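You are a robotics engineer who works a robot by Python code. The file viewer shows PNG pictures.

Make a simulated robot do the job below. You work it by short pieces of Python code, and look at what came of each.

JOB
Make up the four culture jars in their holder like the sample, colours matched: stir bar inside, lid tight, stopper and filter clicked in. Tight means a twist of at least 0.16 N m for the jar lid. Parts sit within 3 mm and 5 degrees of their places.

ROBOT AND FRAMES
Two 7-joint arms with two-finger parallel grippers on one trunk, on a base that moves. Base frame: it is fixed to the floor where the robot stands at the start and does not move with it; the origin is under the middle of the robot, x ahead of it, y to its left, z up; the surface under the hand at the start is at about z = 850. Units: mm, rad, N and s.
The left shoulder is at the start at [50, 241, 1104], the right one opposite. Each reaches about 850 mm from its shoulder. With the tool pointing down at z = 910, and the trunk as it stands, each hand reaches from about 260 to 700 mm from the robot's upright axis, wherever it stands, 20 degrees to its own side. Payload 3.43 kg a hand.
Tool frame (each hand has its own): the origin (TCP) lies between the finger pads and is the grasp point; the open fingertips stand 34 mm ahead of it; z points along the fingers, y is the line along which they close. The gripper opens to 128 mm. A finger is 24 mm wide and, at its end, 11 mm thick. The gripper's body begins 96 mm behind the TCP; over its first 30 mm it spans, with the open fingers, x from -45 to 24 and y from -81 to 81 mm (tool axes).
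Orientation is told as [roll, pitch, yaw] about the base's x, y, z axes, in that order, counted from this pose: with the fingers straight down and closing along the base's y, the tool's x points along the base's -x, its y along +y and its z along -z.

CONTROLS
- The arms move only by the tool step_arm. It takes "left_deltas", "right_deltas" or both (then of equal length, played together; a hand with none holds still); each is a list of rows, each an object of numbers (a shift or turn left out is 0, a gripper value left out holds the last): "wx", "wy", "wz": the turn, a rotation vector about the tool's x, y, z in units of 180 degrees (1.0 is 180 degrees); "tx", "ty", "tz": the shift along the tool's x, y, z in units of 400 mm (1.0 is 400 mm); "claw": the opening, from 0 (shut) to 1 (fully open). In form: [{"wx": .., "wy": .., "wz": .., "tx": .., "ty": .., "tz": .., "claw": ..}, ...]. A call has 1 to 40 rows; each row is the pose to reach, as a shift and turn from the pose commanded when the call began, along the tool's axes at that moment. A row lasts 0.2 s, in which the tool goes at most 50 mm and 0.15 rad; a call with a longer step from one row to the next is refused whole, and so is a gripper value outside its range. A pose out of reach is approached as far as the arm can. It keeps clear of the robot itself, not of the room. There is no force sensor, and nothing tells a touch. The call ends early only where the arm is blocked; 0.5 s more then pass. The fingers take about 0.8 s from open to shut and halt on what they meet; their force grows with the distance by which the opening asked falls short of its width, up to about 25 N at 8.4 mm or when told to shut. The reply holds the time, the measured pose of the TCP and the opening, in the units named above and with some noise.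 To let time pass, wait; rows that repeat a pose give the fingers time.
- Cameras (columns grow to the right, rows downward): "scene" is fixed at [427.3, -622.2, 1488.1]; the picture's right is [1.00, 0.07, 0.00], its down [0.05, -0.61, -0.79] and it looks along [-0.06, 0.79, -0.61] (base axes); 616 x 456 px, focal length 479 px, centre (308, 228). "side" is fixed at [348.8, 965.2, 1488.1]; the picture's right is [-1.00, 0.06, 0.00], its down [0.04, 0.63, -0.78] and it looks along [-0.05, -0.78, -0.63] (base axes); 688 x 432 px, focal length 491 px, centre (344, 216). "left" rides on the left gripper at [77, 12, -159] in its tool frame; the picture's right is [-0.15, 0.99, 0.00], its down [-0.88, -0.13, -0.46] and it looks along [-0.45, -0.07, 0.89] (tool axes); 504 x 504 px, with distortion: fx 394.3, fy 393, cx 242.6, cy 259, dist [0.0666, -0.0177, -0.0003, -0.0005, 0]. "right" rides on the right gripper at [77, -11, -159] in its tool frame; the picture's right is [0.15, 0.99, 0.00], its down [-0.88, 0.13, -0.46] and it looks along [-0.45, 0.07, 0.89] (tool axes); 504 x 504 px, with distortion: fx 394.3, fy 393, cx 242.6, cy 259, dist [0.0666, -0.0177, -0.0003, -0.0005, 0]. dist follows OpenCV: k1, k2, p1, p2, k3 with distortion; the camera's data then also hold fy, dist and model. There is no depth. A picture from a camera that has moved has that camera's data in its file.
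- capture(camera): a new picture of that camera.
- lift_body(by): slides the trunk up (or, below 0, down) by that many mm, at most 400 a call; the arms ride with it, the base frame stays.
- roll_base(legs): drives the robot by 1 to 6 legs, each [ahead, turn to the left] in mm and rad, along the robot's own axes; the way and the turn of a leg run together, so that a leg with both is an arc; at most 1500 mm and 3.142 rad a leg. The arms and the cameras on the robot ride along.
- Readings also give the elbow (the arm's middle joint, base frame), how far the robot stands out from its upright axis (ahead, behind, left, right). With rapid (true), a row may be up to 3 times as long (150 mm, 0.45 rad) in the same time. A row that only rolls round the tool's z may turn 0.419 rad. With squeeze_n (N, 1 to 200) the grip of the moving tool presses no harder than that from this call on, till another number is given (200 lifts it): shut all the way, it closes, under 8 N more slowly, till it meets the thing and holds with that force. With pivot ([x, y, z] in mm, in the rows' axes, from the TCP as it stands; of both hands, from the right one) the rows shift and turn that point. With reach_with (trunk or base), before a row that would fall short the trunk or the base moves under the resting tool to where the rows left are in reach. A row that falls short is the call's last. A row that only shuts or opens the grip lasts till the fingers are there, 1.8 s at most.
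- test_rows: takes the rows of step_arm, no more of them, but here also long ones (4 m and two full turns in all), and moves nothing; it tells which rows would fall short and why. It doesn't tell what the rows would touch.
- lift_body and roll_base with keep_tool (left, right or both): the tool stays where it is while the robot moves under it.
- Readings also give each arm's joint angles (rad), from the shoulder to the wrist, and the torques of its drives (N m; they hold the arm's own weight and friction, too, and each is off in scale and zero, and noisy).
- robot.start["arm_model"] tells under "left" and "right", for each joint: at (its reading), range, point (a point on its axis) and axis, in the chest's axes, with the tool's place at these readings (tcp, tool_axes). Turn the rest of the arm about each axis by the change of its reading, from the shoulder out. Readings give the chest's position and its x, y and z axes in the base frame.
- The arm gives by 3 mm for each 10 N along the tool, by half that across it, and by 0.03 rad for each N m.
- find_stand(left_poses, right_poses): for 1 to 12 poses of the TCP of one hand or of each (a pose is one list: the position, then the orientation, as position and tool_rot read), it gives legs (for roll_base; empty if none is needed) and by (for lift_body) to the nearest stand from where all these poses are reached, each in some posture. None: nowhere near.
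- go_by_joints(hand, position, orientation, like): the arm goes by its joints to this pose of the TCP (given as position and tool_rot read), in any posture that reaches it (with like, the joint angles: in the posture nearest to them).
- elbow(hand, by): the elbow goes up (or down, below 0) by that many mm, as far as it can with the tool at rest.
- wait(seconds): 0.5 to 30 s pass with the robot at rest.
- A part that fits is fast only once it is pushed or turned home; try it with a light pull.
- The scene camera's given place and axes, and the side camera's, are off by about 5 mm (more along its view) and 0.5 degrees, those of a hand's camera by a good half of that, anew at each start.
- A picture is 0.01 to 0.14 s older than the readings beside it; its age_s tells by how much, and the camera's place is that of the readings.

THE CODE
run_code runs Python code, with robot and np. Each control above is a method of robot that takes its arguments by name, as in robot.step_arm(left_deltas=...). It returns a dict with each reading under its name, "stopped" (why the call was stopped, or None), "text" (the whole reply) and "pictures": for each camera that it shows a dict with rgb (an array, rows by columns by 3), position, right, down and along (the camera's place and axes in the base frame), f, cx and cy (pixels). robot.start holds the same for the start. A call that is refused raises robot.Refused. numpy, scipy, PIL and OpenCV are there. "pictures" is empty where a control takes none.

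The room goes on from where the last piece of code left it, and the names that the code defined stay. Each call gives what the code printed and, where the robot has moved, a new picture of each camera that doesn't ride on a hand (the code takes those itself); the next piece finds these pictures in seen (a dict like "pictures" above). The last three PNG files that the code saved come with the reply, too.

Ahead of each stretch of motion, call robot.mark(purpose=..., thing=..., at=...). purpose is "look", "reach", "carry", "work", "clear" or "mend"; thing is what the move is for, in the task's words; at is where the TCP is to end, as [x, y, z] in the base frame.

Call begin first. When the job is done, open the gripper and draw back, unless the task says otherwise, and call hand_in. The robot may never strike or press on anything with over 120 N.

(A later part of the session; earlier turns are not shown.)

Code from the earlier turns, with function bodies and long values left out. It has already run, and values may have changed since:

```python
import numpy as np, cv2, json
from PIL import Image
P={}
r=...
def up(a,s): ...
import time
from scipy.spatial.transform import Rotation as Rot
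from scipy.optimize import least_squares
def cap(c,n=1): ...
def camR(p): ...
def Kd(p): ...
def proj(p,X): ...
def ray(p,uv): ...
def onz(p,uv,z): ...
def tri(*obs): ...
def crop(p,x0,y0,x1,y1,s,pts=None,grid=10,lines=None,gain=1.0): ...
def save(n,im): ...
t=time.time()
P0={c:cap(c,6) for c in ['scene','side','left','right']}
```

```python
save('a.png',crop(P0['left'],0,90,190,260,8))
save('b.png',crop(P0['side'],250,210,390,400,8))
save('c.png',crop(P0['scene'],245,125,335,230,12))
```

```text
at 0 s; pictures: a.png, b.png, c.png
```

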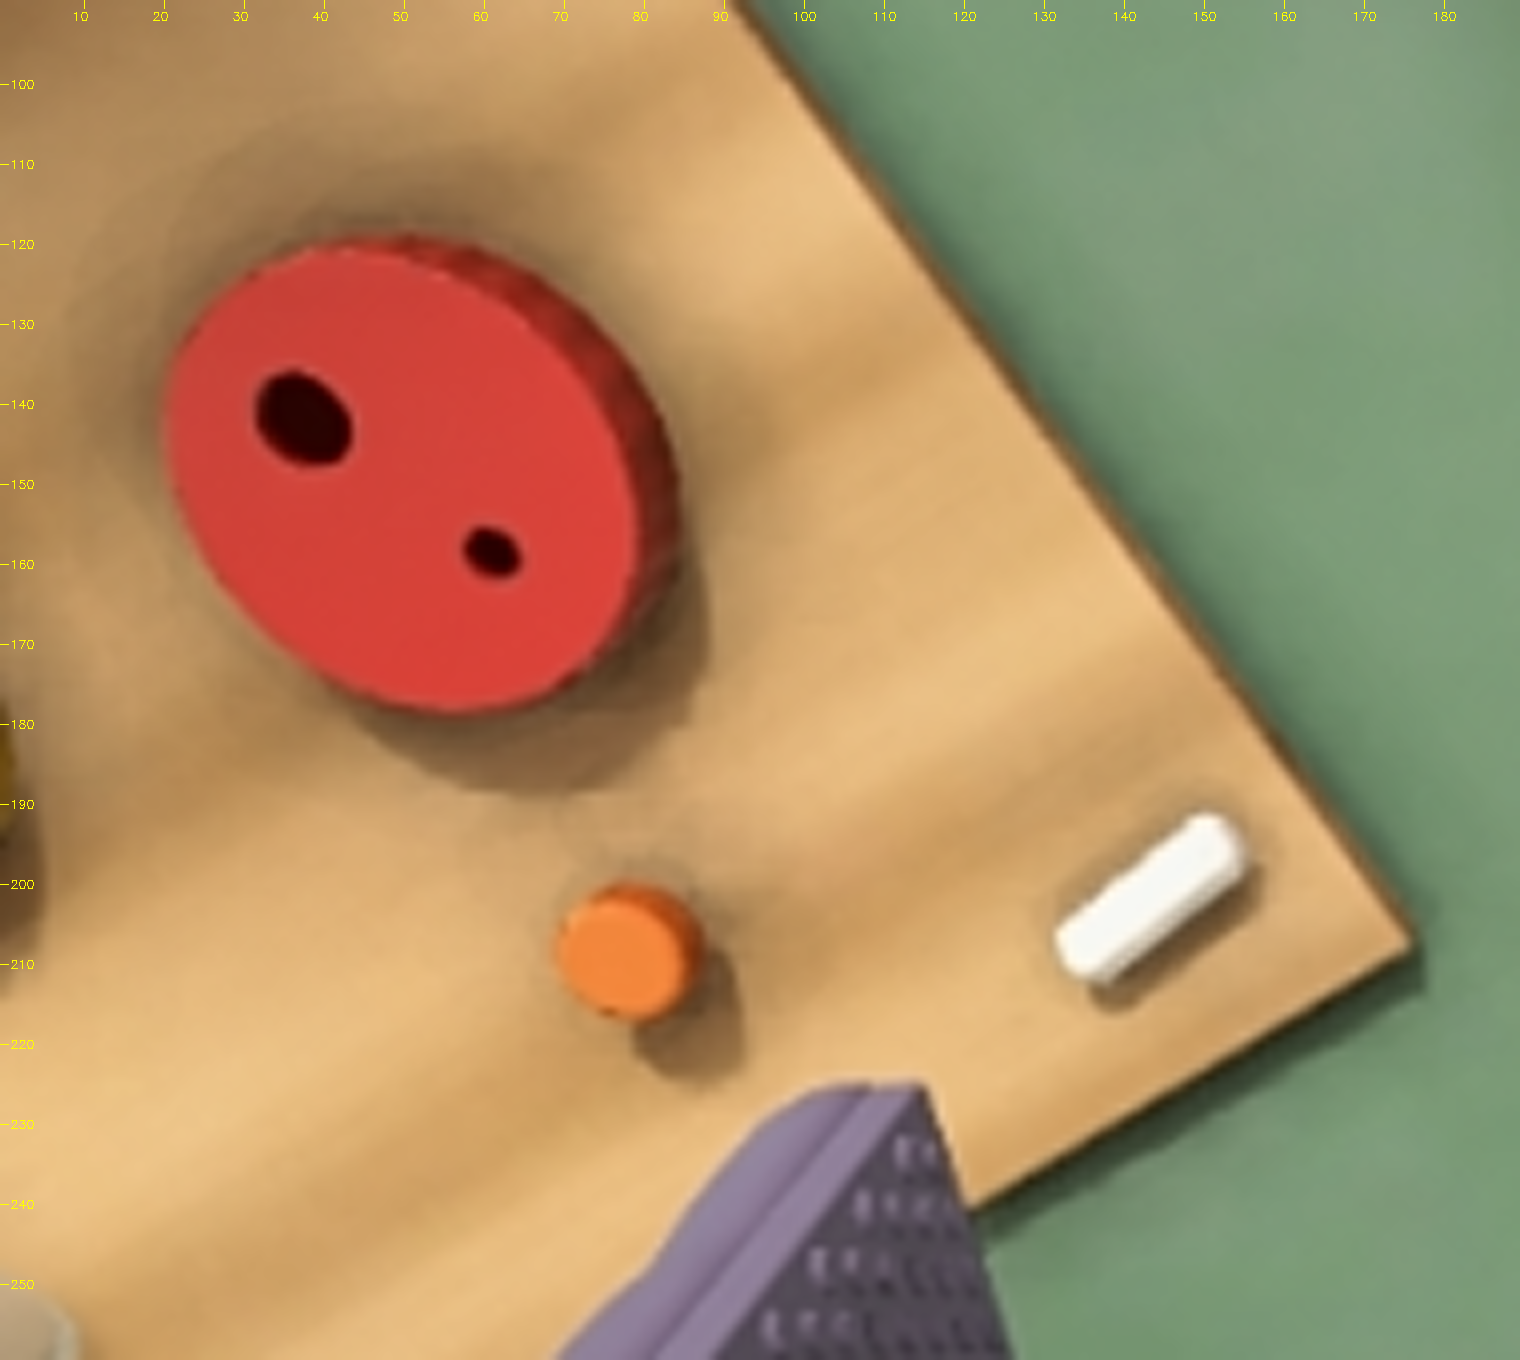

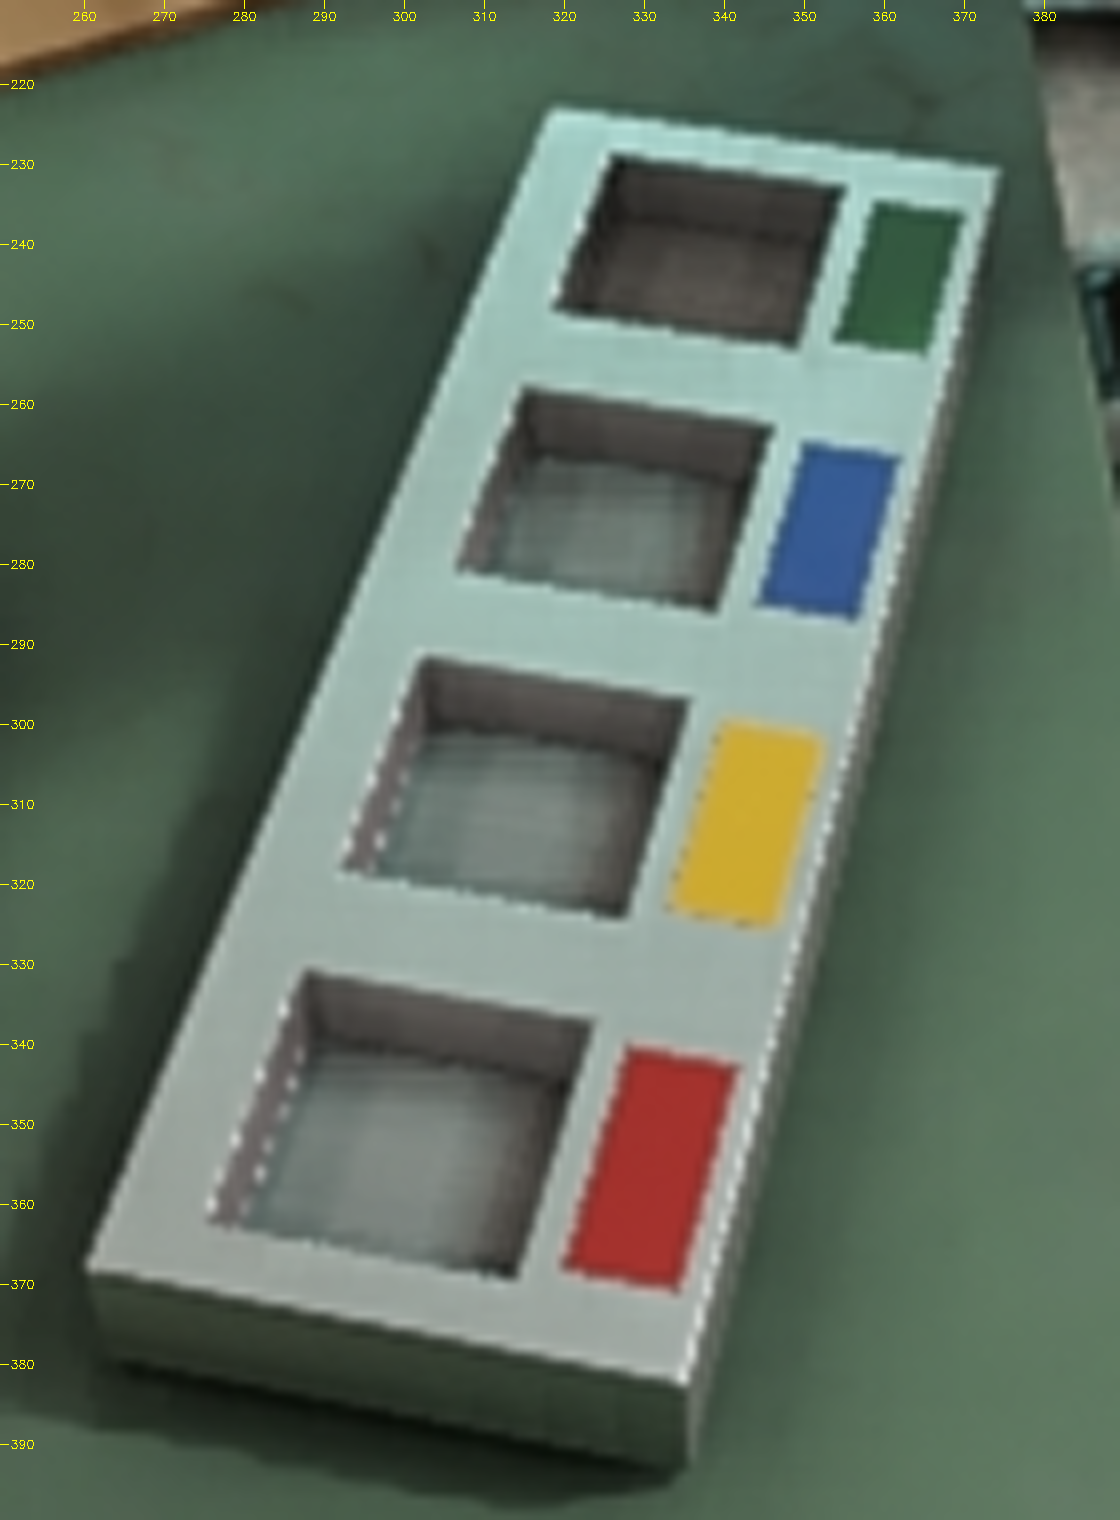

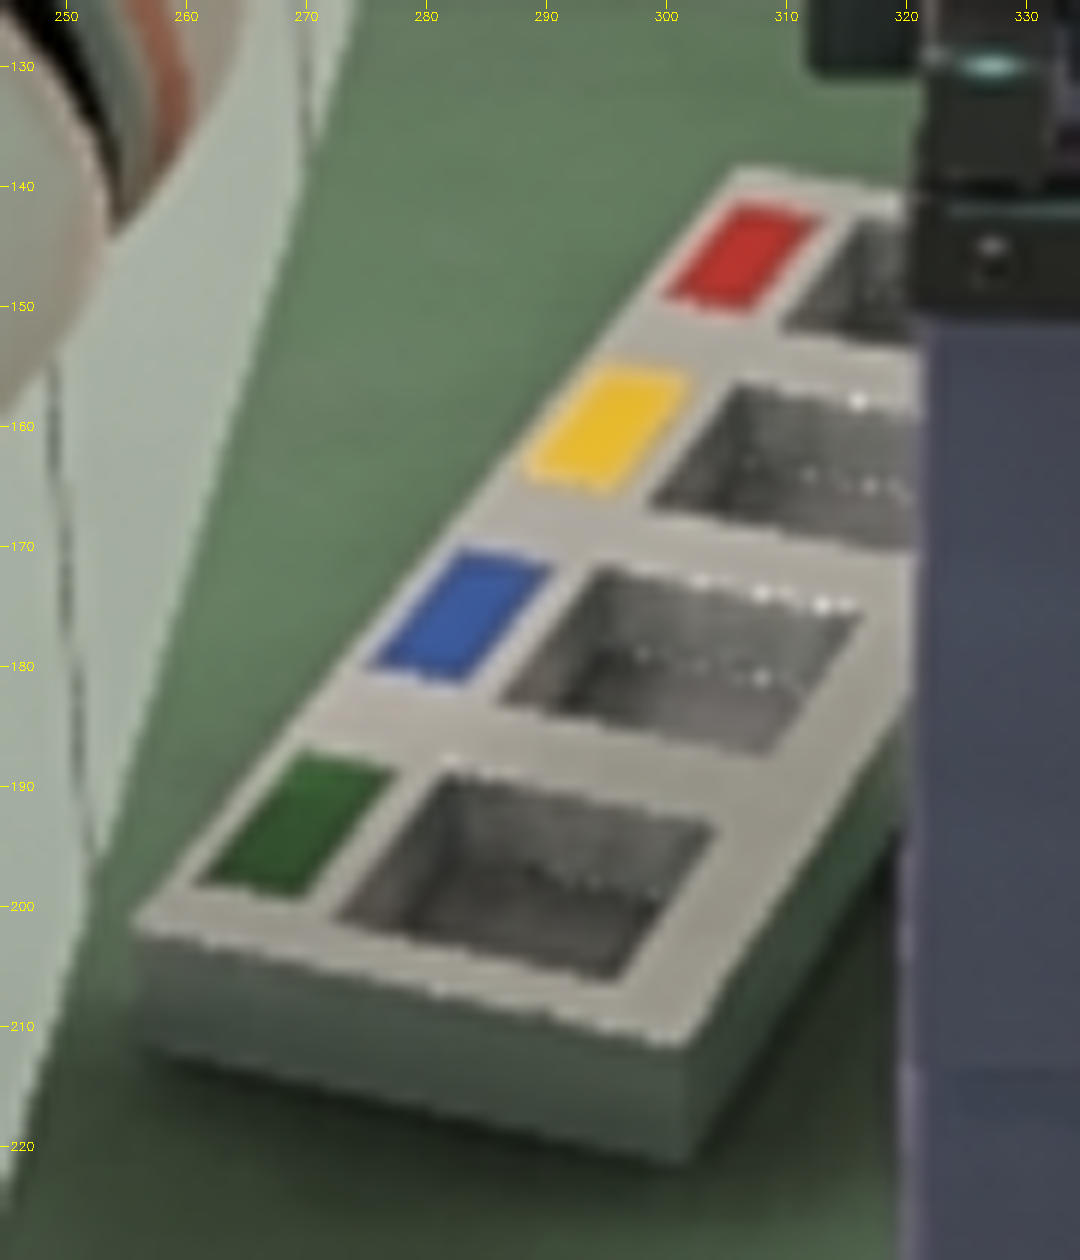

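```python
def blob(p,uv,r,chan=None):
    # centroid of dark blob
    im=p['rgb'].astype(float); g=im.max(2) if chan is None else im[...,chan]
    u,v=uv
    for it in range(3):
        x0,x1,y0,y1=int(u-r-3),int(u+r+5),int(v-r-3),int(v+r+5)
        x0=max(x0,0);y0=max(y0,0)
        s=g[y0:y1,x0:x1]; Y,X=np.mgrid[y0:y0+s.shape[0],x0:x0+s.shape[1]]
        d=np.hypot(X-u,Y-v); bg=np.median(s[(d>r)&(d<r+2)]); lo=np.percentile(s[d<r],3)
        w=np.clip((bg-s)/(bg-lo),0,1); w=np.clip((w-.2)/.6,0,1)*(d<r+.5)
        u,v=(w*X).sum()/w.sum(),(w*Y).sum()/w.sum()
    return np.array([u,v])
OBS=[] # (picture, name, uv, sigma)
def addblobs(p,d):
    for k,(u,v,r) in d.items():
        b=blob(p,(u,v),r); OBS.append((p,k,b,0.25))
addblobs(P0['right'],dict(gB=(425,41.5,8),gS=(450.5,40.8,6),h1=(438.3,108.5,7),h2=(352,131.3,7),h3=(271.3,152,7),h4=(195,171,7),yB=(346.8,193.5,6),yS=(332.8,209.3,4),rB=(418.5,189,6),rS=(426.3,205.8,4),bB=(218.8,222.5,6),bS=(204,234,4)))
addblobs(P0['scene'],dict(gS=(270.4,263,3),h1=(303.7,261.4,4),h2=(320,294.8,4),h3=(339.4,333.8,4.5),h4=(362.5,380.7,5),rB=(350.3,258.6,4),rS=(359.8,253.5,3),yB=(360,289.5,4),yS=(372.3,295,3),bB=(401,360.6,5),bS=(414.3,370.5,3.5)))
addblobs(P0['side'],dict(bB=(241.4,132,3),yS=(252.6,161.3,2.5),yB=(261.8,163.7,3.5),rS=(258.2,189.4,2.5),rB=(267.5,184.4,3.5),gB=(335,169.4,3.5),gS=(337,175.4,2.5),h1=(309.2,183,3.5),h2=(293.2,161.8,3.5),h3=(279,143.2,3),h4=(266,126.5,3)))
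addblobs(P0['left'],dict(rB=(37.6,141.8,8),rS=(61,158.5,5.5)))
def addpx(p,x0,y0,s,d,sig=0.5):
    for k,(a,b) in d.items(): OBS.append((p,k,np.array([x0+(a+.5)/s-.5,y0+(b+.5)/s-.5]),sig))
addpx(P0['side'],250,210,8,dict(H0=(549,105),H1=(1002,170),H2=(686,1384),H3=(85,1266),
  g0=(610,153),g1=(848,186),g2=(798,350),g3=(551,310),b0=(524,385),b1=(775,426),b2=(718,614),b3=(456,570),
  y0=(421,655),y1=(692,699),y2=(626,920),y3=(340,869),r0=(304,968),r1=(595,1020),r2=(519,1280),r3=(206,1221)))
addpx(P0['scene'],245,125,12,dict(H0=(686,1048),H1=(128,920),H2=(738,164),g0=(619,984),g1=(330,918),g2=(446,769),g3=(721,826),b0=(770,757),b1=(495,704),b2=(598,563),b3=(866,614),y1=(645,508),y2=(738,381),r1=(778,328),r2=(858,214)),0.6)
addpx(P0['left'],0,90,8,dict(C0=(1414,941)))
addpx(P0['scene'],240,225,9,dict(C0=(1384,62),C1=(58,344)))
addpx(P0['side'],200,95,9,dict(C0=(174,1190),C1=(1449,815)))
addpx(P0['right'],80,0,4,dict(C0=(1574,1048)))
names=sorted({o[1] for o in OBS})
for n in names:
    o=[(q[0],q[2]) for q in OBS if q[1]==n]
    if len(o)>1: print(n,*tri(*o))
```

```text
C0 [549.92 204.81 855.96] [array([-1.1, -2.1]), array([ 0.1, -3.7]), array([0.1, 1.6]), array([-6.5,  0.1])]
C1 [254.05  71.35 854.25] [array([0.6, 0.1]), array([ 0.5, -0.1])]
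H0 [351.45 222.13 874.72] [array([ 0.5, -0.1]), array([0.5, 0. ])]
H1 [243.74 254.02 875.33] [array([ 0.4, -0.1]), array([0.4, 0.1])]
H2 [334.41 573.23 871.67] [array([ 1.3, -0.2]), array([0.7, 0. ])]
b0 [359.41 320.39 874.36] [array([ 0.5, -0.1]), array([0.4, 0. ])]
b1 [303.7  336.35 873.71] [array([ 0.5, -0.1]), array([0.4, 0. ])]
b2 [319.16 391.9  873.38] [array([ 0.8, -0.1]), array([0.5, 0.1])]
b3 [374.89 375.95 873.61] [array([ 0.6, -0. ]), array([0.4, 0. ])]
bB [ 536.86 -144.45  870.94] [array([-6.1,  0.4]), array([-0.2, -4.4]), array([0.6, 2. ])]
bS [ 560.68 -154.97  852.35] [array([-0.2, -1. ]), array([ 0.8, -0.4])]
g0 [337.29 241.24 874.74] [array([ 0.5, -0.1]), array([0.4, 0. ])]
g1 [281.21 257.62 875.31] [array([ 0.4, -0.1]), array([0.3, 0. ])]
g2 [296.82 312.12 873.81] [array([ 0.5, -0.1]), array([0.4, 0.1])]
g3 [352.28 295.66 874.26] [array([ 0.7, -0.1]), array([0.6, 0. ])]
gB [309.69  45.01 880.78] [array([-0.5,  1.4]), array([ 0.6, -0.1])]
gS [305.12  64.35 873.72] [array([-8.4, -0.1]), array([ 0.9, -3.9]), array([0.9, 1.3])]
h1 [367.67  80.21 867.41] [array([-7.6, -0.4]), array([ 0.6, -3.9]), array([0.8, 1.3])]
h2 [403.87  -6.67 866.87] [array([-7.1, -0.1]), array([ 0.4, -4.2]), array([0.8, 1.6])]
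h3 [440.29 -93.57 865.9 ] [array([-6.5,  0.2]), array([ 0.3, -4.3]), array([0.8, 1.9])]
h4 [ 476.86 -181.14  865.24] [array([-6.7,  0.4]), array([-0.1, -4.6]), array([0.6, 2.1])]
r1 [348.63 494.83 872.69] [array([ 0.8, -0.1]), array([0.4, 0. ])]
r2 [363.44 550.57 871.94] [array([ 1.3, -0.1]), array([0.7, 0. ])]
rB [458.46  89.38 872.9 ] [array([-7. ,  0.6]), array([ 0.8, -3.9]), array([0.2, 1.6]), array([-1.7, -3.5])]
rS [477.25 106.19 872.91] [array([-6.8,  0.5]), array([ 0.8, -3.8]), array([0.3, 1.6]), array([-1.4, -3.2])]
y1 [326.3  415.17 873.08] [array([ 0.5, -0.1]), array([0.4, 0. ])]
y2 [341.75 471.1  872.48] [array([ 0.8, -0.1]), array([0.5, 0. ])]
yB [474.93   6.05 872.64] [array([-6.4, -0.1]), array([ 0.1, -4.1]), array([0.7, 1.7])]
yS [497.12  -5.54 872.36] [array([-6.2, -0.2]), array([ 0.1, -4.2]), array([0.6, 1.7])]
at 0 s; pictures: none, as the robot has not moved
```

```python
save('a.png',np.hstack([crop(P0['left'],70,200,160,300,9),crop(P0['left'],340,170,430,270,9)]))
save('b.png',np.hstack([crop(P0['right'],60,160,150,260,9),crop(P0['right'],340,195,430,295,9)]))
save('c.png',np.hstack([crop(P0['scene'],300,40,410,260,5),crop(P0['side'],160,0,270,220,5)]))
r=robot.capture(camera='left'); print(r['taken'])
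t=robot.test_rows(left_deltas=[dict(tz=0.1)]); print(t)
print([m for m in dir(robot) if not m.startswith('_')])
```

```text
{'stopped': None, 'text': 'every row is in reach', 'every row is in reach': '', 'pictures': {}}
['Refused', 'start']
at 0 s; pictures: scene, side, a.png, b.png, c.png
```

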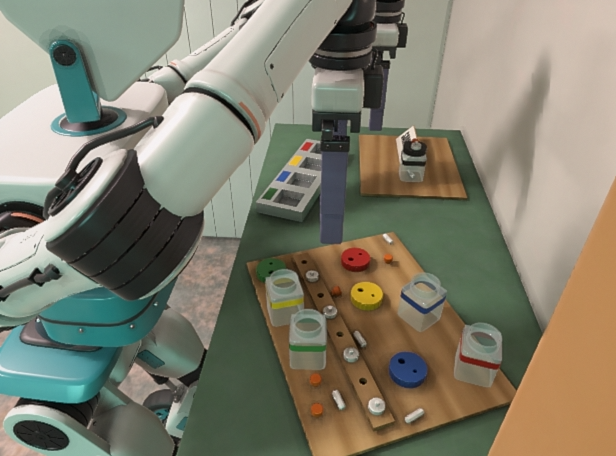

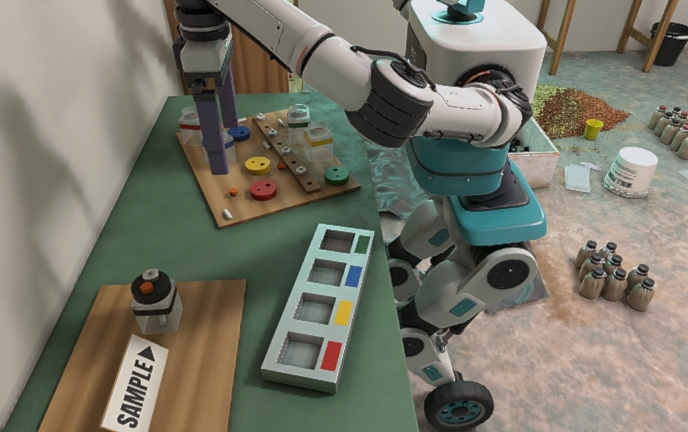

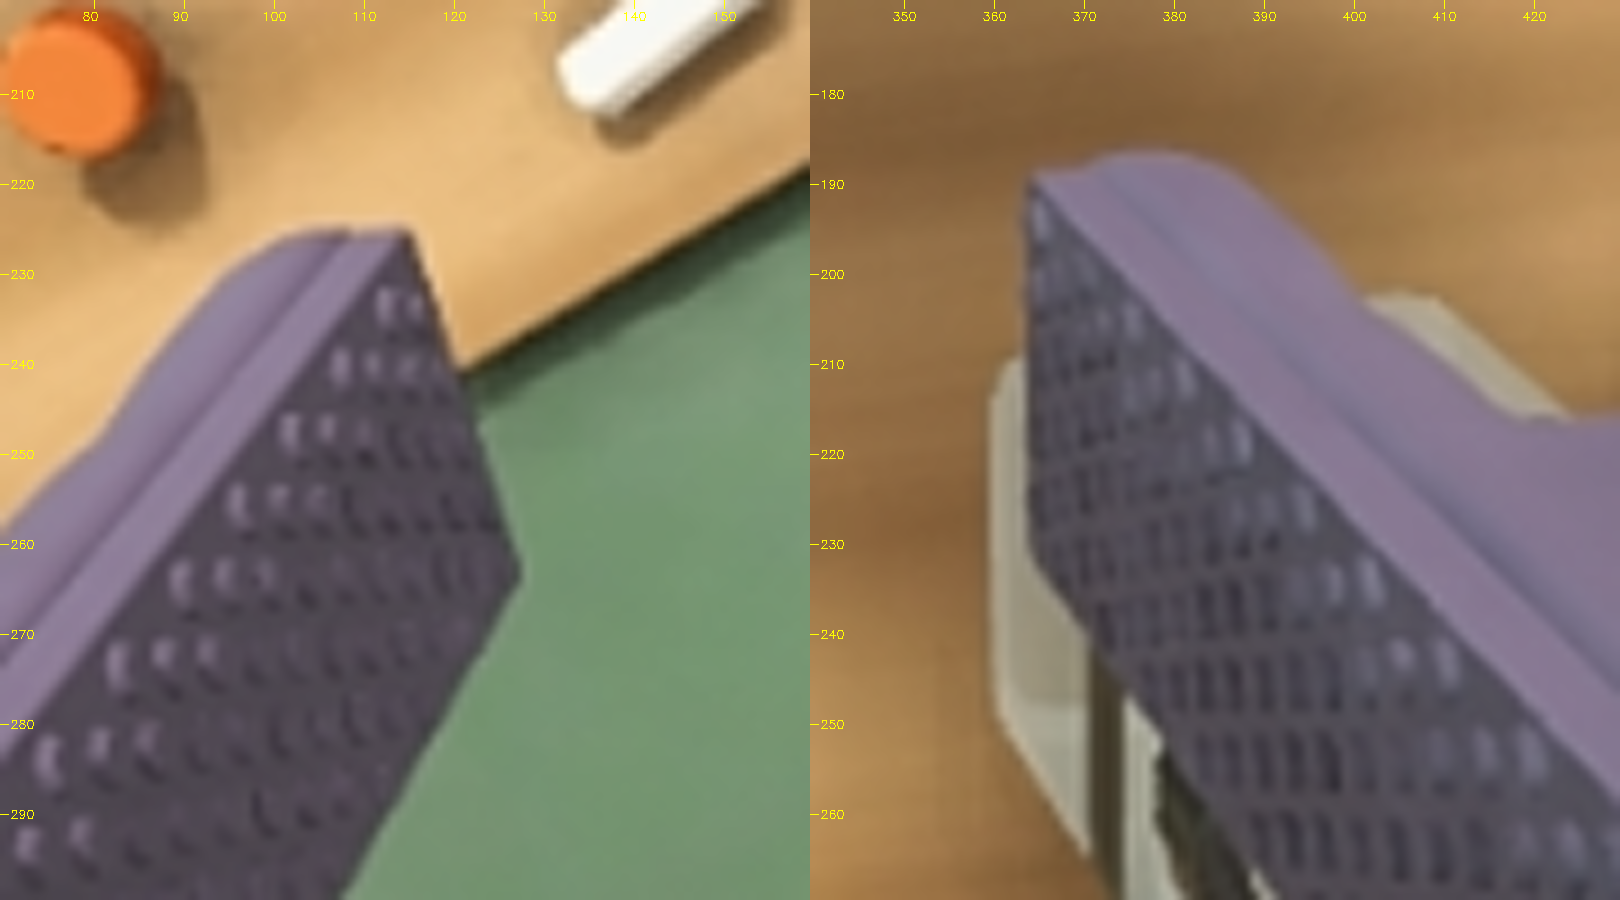

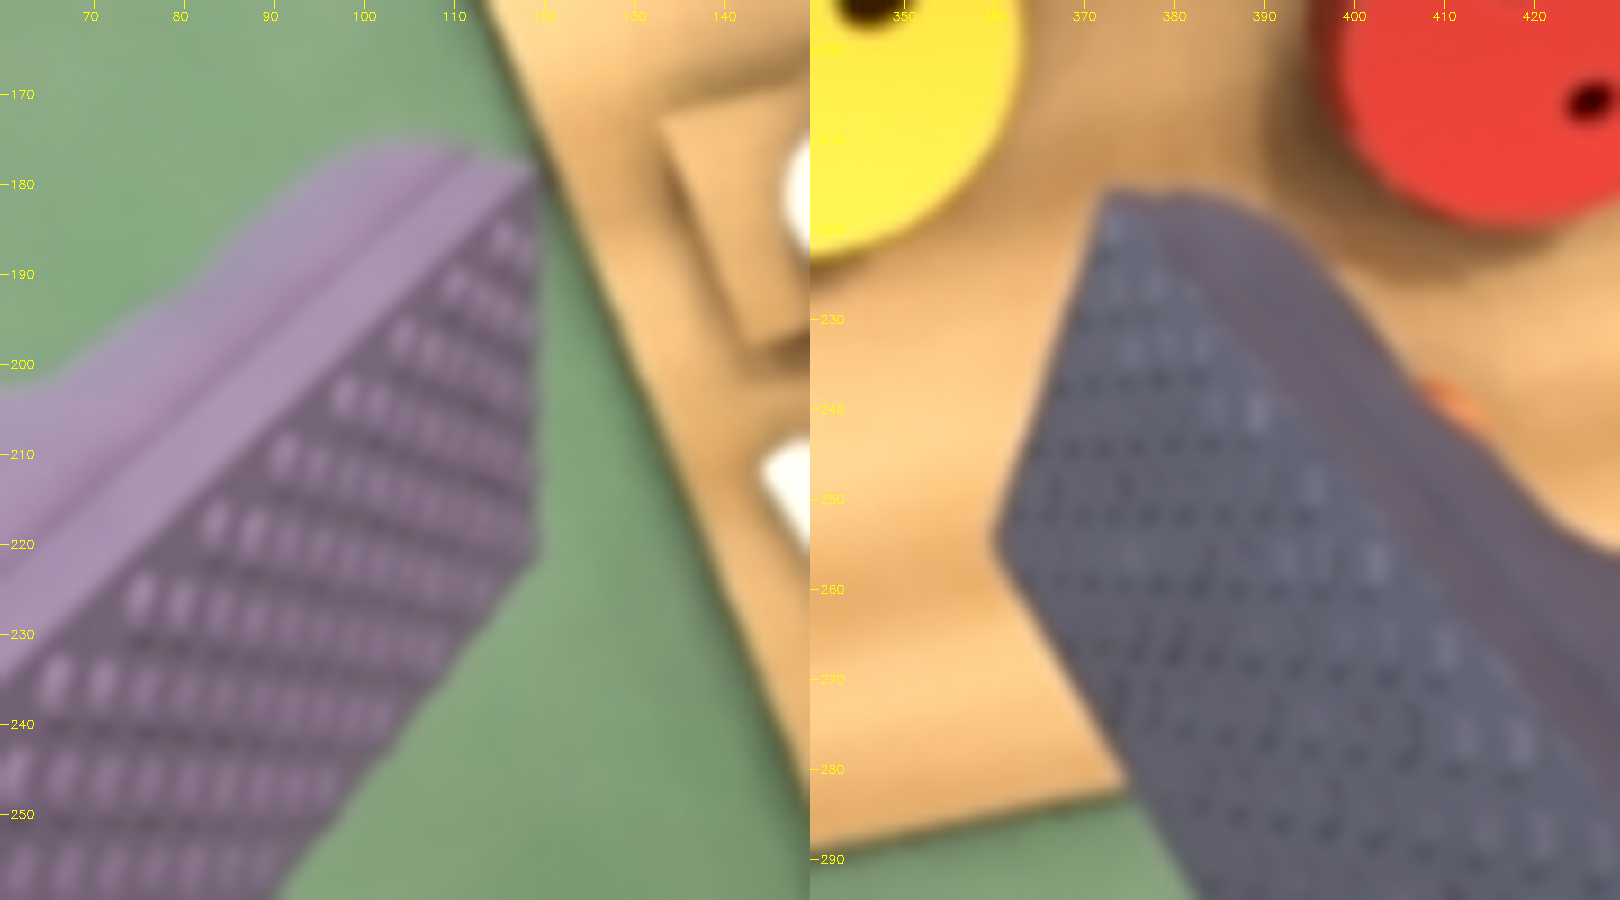

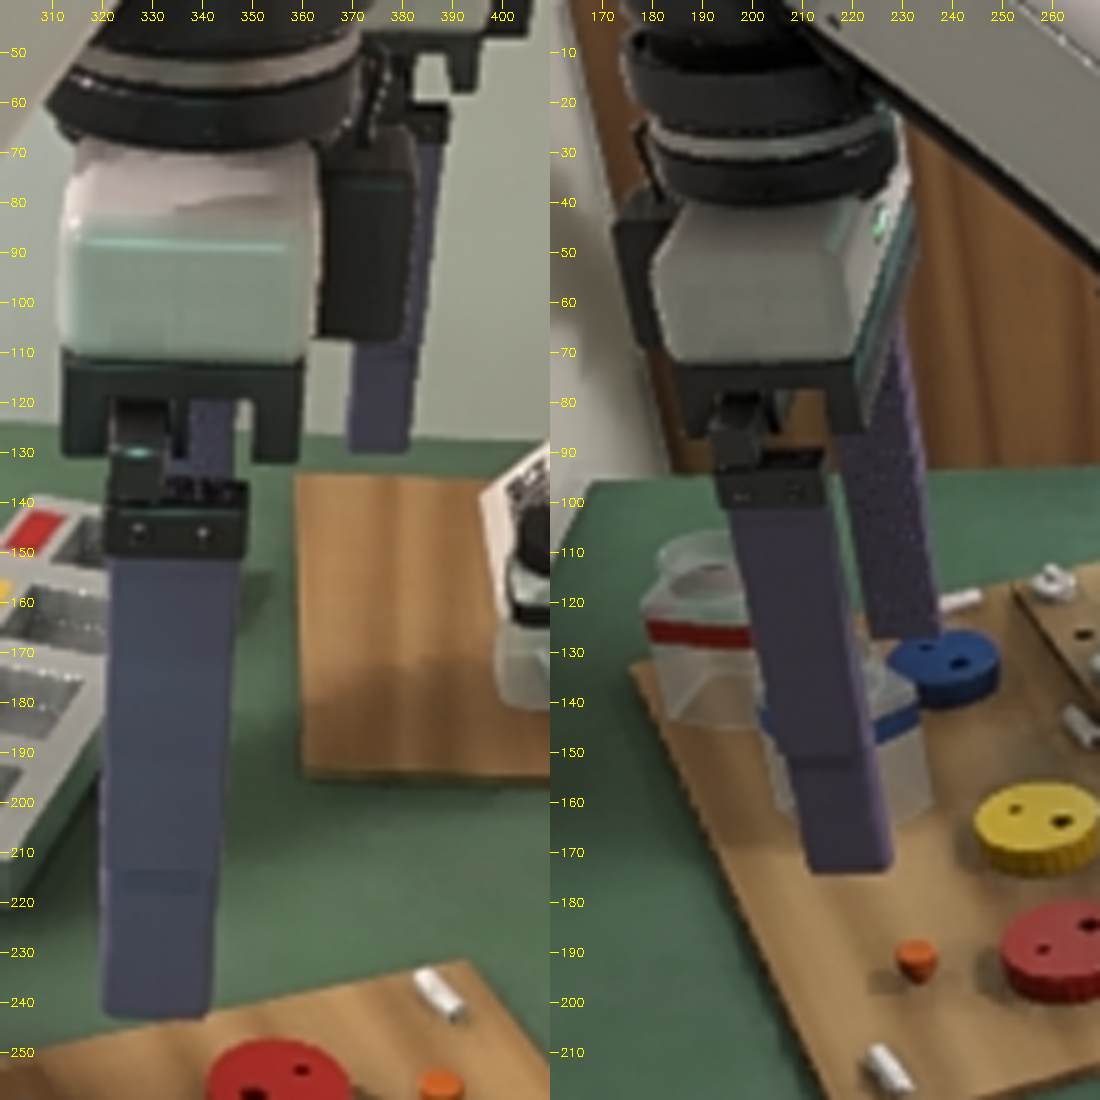

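```python
np.set_printoptions(precision=4)
for i in range(4):
    p=robot.capture(camera='left')['pictures']['left']; print(p['position'],p['right'],p['along'])
np.set_printoptions(precision=2)
R0=np.diag([-1.,1,-1])
def rpy2R(r): return Rot.from_euler('xyz',r).as_matrix()@R0
def R2rpy(R): return Rot.from_matrix(R@R0.T).as_euler('xyz')
for h in ['left','right']:
    T=np.array(robot.start[h+'_position']); R=rpy2R(robot.start[h+'_tool_rot']); p=P0[h]
    print(h,R.T@(p['position']-T)); print(np.round(R.T@camR(p),4).tolist())
    tips=np.array([[12,-64,34],[-12,-64,34],[12,64,34],[-12,64,34]])
    print(proj(p,T+tips@R.T))
```

```text
[ 414.7  301.6 1279.4] [ 0.145   0.9895 -0.0011] [ 0.4494 -0.0669 -0.8908]
[ 414.7  301.6 1279.4] [ 0.145   0.9895 -0.0011] [ 0.4494 -0.0669 -0.8908]
[ 414.7  301.6 1279.4] [ 0.145   0.9895 -0.0011] [ 0.4494 -0.0669 -0.8908]
[ 414.7  301.6 1279.4] [ 0.145   0.9895 -0.0011] [ 0.4494 -0.0669 -0.8908]
left [  77.93   10.68 -158.68]
[[-0.146, -0.8818, -0.4485], [0.9893, -0.1296, -0.0673], [0.0013, -0.4535, 0.8913]]
[[119.38 221.45]
 [132.1  261.9 ]
 [368.51 186.53]
 [368.47 230.55]]
right [  78.07  -10.26 -159.48]
[[0.1468, -0.8813, -0.4493], [0.9892, 0.1313, 0.0657], [0.0011, -0.454, 0.891]]
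[[117.03 185.73]
 [117.03 229.63]
 [365.25 221.01]
 [352.56 261.32]]
at 0 s; pictures: none, as the robot has not moved
```

```python
CAL={c:np.zeros(6) for c in ['scene','side','left','right']}
def cor(p,cal=None):
    c=(cal or CAL)[p['name']]; q=dict(p); R=camR(p)
    q['position']=p['position']+R@c[:3]; R=R@Rot.from_rotvec(c[3:]).as_matrix()
    q['right'],q['down'],q['along']=R.T; return q
TS={h:(np.array(robot.start[h+'_position']),rpy2R(robot.start[h+'_tool_rot'])) for h in ['left','right']}
FIX=[]  # (picture, X, uv, sigma)
for h,uv in [('left',[(115,225),(127.7,263.5),(363.7,188.5),(364,231.5)]),('right',[(119.3,178),(119.3,221),(371.8,215.3),(359.5,254.5)])]:
    for t,u in zip(tips,uv): FIX.append((P0[h],TS[h][0]+TS[h][1]@t,np.array(u),1.0))
T,R=TS['left']
FIX.append((P0['side'],T+R@[0,70,34],np.array([219.3,173.9]),1.5))
FIX.append((P0['side'],T+R@[0,-66,34],np.array([230.7,127.2]),1.5))
FIX.append((P0['scene'],T+R@[0,-70,34],np.array([375.2,129.8]),1.5))
T,R=TS['right']
FIX.append((P0['scene'],T+R@[0,-70,34],np.array([330.5,243]),2))
GROUPS=[['h1','h2','h3','h4'],['gB','gS','yB','yS','rB','rS','bB','bS'],['C0','C1'],[n for n in names if n[0]=='H' or (n[0] in 'gbyr' and n[1].isdigit())]]
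PT={}
def BA(verbose=True):
    global PT
    names=sorted({o[1] for o in OBS}); cams=list(CAL)
    X0=[]
    for n in names:
        o=[(cor(q[0]),q[2]) for q in OBS if q[1]==n]
        X0.append(PT[n] if n in PT else (tri(*o)[0] if len(o)>1 else onz(o[0][0],o[0][1],874)))
    x0=np.r_[np.concatenate([CAL[c] for c in cams]),np.ravel(X0)]
    pics={}
    for o in OBS: pics.setdefault(id(o[0]),[]).append(o)
    def f(x):
        cal={c:x[6*i:6*i+6] for i,c in enumerate(cams)}; X=dict(zip(names,x[24:].reshape(-1,3)))
        res=[]
        for os in pics.values():
            res.append(((proj(cor(os[0][0],cal),[X[o[1]] for o in os])-[o[2] for o in os])/np.array([o[3] for o in os])[:,None]).ravel())
        for p,Xf,uv,s in FIX: res.append((proj(cor(p,cal),Xf)[0]-uv)/s)
        for c in cams: res.append(cal[c]/(np.array([4,4,6,.007,.007,.007]) if c in('scene','side') else np.array([2.5,2.5,3.5,.005,.005,.005])))
        for g in GROUPS:
            z=np.array([X[n][2] for n in g if n in X]); res.append((z-z.mean())/.15)
        return np.concatenate(res)
    s=least_squares(f,x0,x_scale=np.r_[np.tile([1,1,1,.002,.002,.002],4),np.ones(len(x0)-24)],loss='soft_l1',f_scale=2)
    for i,c in enumerate(cams): CAL[c]=s.x[6*i:6*i+6]
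    PT.update(dict(zip(names,s.x[24:].reshape(-1,3))))
    if verbose:
        print('rms',np.sqrt(np.mean(s.fun**2)))
        for c in cams: print(c,CAL[c][:3],np.degrees(CAL[c][3:]))
        for os in pics.values():
            e=proj(cor(os[0][0]),[PT[o[1]] for o in os])-[o[2] for o in os]; print(os[0][0]['name'],len(os),e.mean(0),e.std(0))
        print([np.round(proj(cor(p),Xf)[0]-uv,1) for p,Xf,uv,s in FIX])
BA()
for n in PT: print(n,PT[n])
```

```text
rms 0.36805569891044526
scene [ 0.59 -3.59 14.45] [ 0.42  0.24 -0.2 ]
side [-0.72  0.61  0.41] [-0.2  -0.06  0.05]
left [ 2.47 -0.95 -0.32] [ 0.01 -0.06  0.17]
right [-1.98  3.1   3.08] [-0.08 -0.06 -0.27]
right 13 [-0.01  0.  ] [0.05 0.06]
scene 28 [-0.03 -0.  ] [0.16 0.1 ]
side 33 [-0.  0.] [0.07 0.06]
left 3 [0.02 0.05] [0.06 0.1 ]
[array([ 0.1, -1.2]), array([0.5, 0.6]), array([-0.2, -0.2]), array([-0.1,  0.6]), array([ 0.5, -0.9]), array([0.3, 1.1]), array([-0.1, -0.9]), array([-1.2,  1.1]), array([ 0.5, -1. ]), array([-0.1, -0. ]), array([-0.4, -1. ]), array([-0.6, -2.2])]
C0 [551.01 208.36 858.01]
C1 [257.91  84.41 858.  ]
H0 [354.31 234.07 879.58]
H1 [247.76 265.47 879.59]
H2 [338.07 581.81 879.58]
H3 [443.75 551.55 879.59]
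b0 [362.12 331.29 879.59]
b1 [307.15 347.47 879.58]
b2 [322.61 402.43 879.58]
b3 [377.43 386.45 879.59]
bB [ 538.56 -138.81  874.72]
bS [ 557.18 -155.54  874.74]
g0 [340.28 252.98 879.59]
g1 [284.76 268.98 879.6 ]
g2 [300.35 323.52 879.58]
g3 [355.28 306.96 879.59]
gB [312.69  43.88 874.73]
gS [308.88  68.59 874.75]
h1 [371.18  84.38 868.84]
h2 [407.15  -2.19 868.84]
h3 [443.16 -88.65 868.84]
h4 [ 479.34 -175.07  868.84]
r0 [406.58 488.43 879.59]
r1 [351.61 504.1  879.59]
r2 [366.64 559.32 879.59]
r3 [422.69 543.58 879.59]
rB [460.23  93.36 874.74]
rS [478.86 109.99 874.75]
y0 [384.54 409.97 879.59]
y1 [329.43 425.48 879.58]
y2 [344.86 480.88 879.58]
y3 [400.18 464.93 879.59]
yB [477.63  10.5  874.76]
yS [499.68  -1.03 874.75]
at 0 s; pictures: none, as the robot has not moved
```

```python
C={c:cor(P0[c]) for c in P0}
def px(x0,y0,s,a,b): return np.array([x0+(a+.5)/s-.5,y0+(b+.5)/s-.5])
Rr=lambda a,b:(C['right'],px(80,0,4,a,b)); Sa=lambda a,b:(C['scene'],px(240,225,9,a,b)); Sb=lambda a,b:(C['scene'],px(280,330,10,a,b)); Sd=lambda a,b:(C['side'],px(200,95,9,a,b)); Ll=lambda a,b:(C['left'],px(0,90,8,a,b))
print('green neck',tri(Rr(662,431),Sa(611,860),Sd(886,125)))
print('yellow neck',tri(Rr(1074,277),Sa(398,482),Sd(1058,272)))
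print('s1',tri(Rr(288,426),Sb(369,782))); print('s2',tri(Rr(469,436),Sb(356,482)))
print('s3',tri(Ll(623,958),Sa(1336,287),Sd(300,860)))
print('s4 lying',tri(Rr(1106,636),Sa(868,592),Sd(730,638)))
print('f1 nub',tri(Rr(1278,490),Sd(911,648))); print('f2 nub',tri(Rr(934,581),Sa(812,740),Sd(774,470))); print('f3',tri(Rr(611,661),Sb(711,216),Sd(654,310))); print('f4',tri(Rr(307,736),Sb(974,728),Sd(541,166)))
print('bars',tri(Rr(368,548),Sb(588,699),Sd(736,245)),tri(Rr(293,880),Sb(1345,858)),tri(Rr(737,715),Sb(802,90),Sd(599,453)),tri(Rr(1505,1009),Ll(1149,898),Sa(1331,124),Sd(252,1070)),sep='\n')
print('sample stopper top',tri((C['side'],px(120,255,12,318,372)),(C['scene'],px(385,125,16,482,243))))
print('sample filter top',tri((C['side'],px(120,255,12,366,228)),(C['scene'],px(385,125,16,499,322))))
for uv in [(205,350),(247,180),(180,455)]: print('table edge',onz(C['scene'],uv,852))
for uv in [(380,225),(412,400)]: print('table edge',onz(C['side'],uv,852))
for uv in [(100,225),(20,380)]: print('wall',onz(C['side'],uv,852))
save('a.png',crop(P0['right'],170,220,340,350,9))
save('b.png',crop(P0['scene'],385,260,520,400,9))
save('c.png',crop(P0['right'],205,15,390,185,9))
```

```text
green neck (array([ 392.82, -127.64,  940.95]), [array([0.2, 1. ]), array([-0.5,  0.2]), array([ 0., -0.])])
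yellow neck (array([347.94, -41.33, 941.85]), [array([-0.1,  1.2]), array([-0.3,  0.1]), array([ 0.2, -0. ])])
s1 (array([ 413.91, -228.  ,  874.23]), [array([0. , 0.1]), array([-0.1,  0. ])])
s2 (array([ 408.89, -178.9 ,  873.87]), [array([0. , 0.3]), array([-0.2,  0. ])])
s3 (array([532.98, 107.02, 873.63]), [array([ 0., -0.]), array([-0.2,  0. ]), array([-0.2, -0. ])])
s4 lying (array([435.64,  11.16, 869.19]), [array([ 0.1, -0.6]), array([ 0.3, -0.1]), array([-0.1, -0. ])])
f1 nub (array([388.83,  41.22, 883.81]), [array([ 0.1, -0.3]), array([-0.1, -0. ])])
f2 nub (array([425.28, -45.05, 884.64]), [array([ 0.3, -0.2]), array([-0.1,  0.2]), array([-0.2, -0.1])])
f3 (array([ 460.96, -132.86,  883.83]), [array([-0.7, -0.4]), array([-0. , -0.5]), array([-0.1,  0.2])])
f4 (array([ 497.4 , -218.58,  884.54]), [array([-1.1,  0.4]), array([-0.3, -0.7]), array([0.1, 0.4])])
bars
(array([ 443.73, -206.14,  864.65]), [array([-0.2, -0.7]), array([-0.6, -0.2]), array([-0.6,  0. ])])
(array([ 551.41, -223.09,  864.48]), [array([-0. , -0.1]), array([ 0.1, -0. ])])
(array([476.31, -91.5 , 863.97]), [array([-0. , -0.4]), array([-0.3, -0. ]), array([-0.4, -0. ])])
(array([537.21, 175.54, 864.9 ]), [array([-0.2, -0.3]), array([-0.1, -0.1]), array([ 0.1, -0.2]), array([-0.1,  0.1])])
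sample stopper top (array([609.14, 450.84, 952.99]), [array([0.4, 0.1]), array([ 0.2, -0.1])])
sample filter top (array([609.23, 426.06, 952.73]), [array([0.4, 0.1]), array([ 0.3, -0.1])])
table edge [ 227.19 -124.64  852.  ]
table edge [204.12 397.5  852.  ]
table edge [ 236.09 -297.56  852.  ]
table edge [230.69 216.26 852.  ]
table edge [231.56 598.71 852.  ]
wall [792.46 179.9  852.  ]
wall [795.79 530.96 852.  ]
at 0 s; pictures: a.png, b.png, c.png
```

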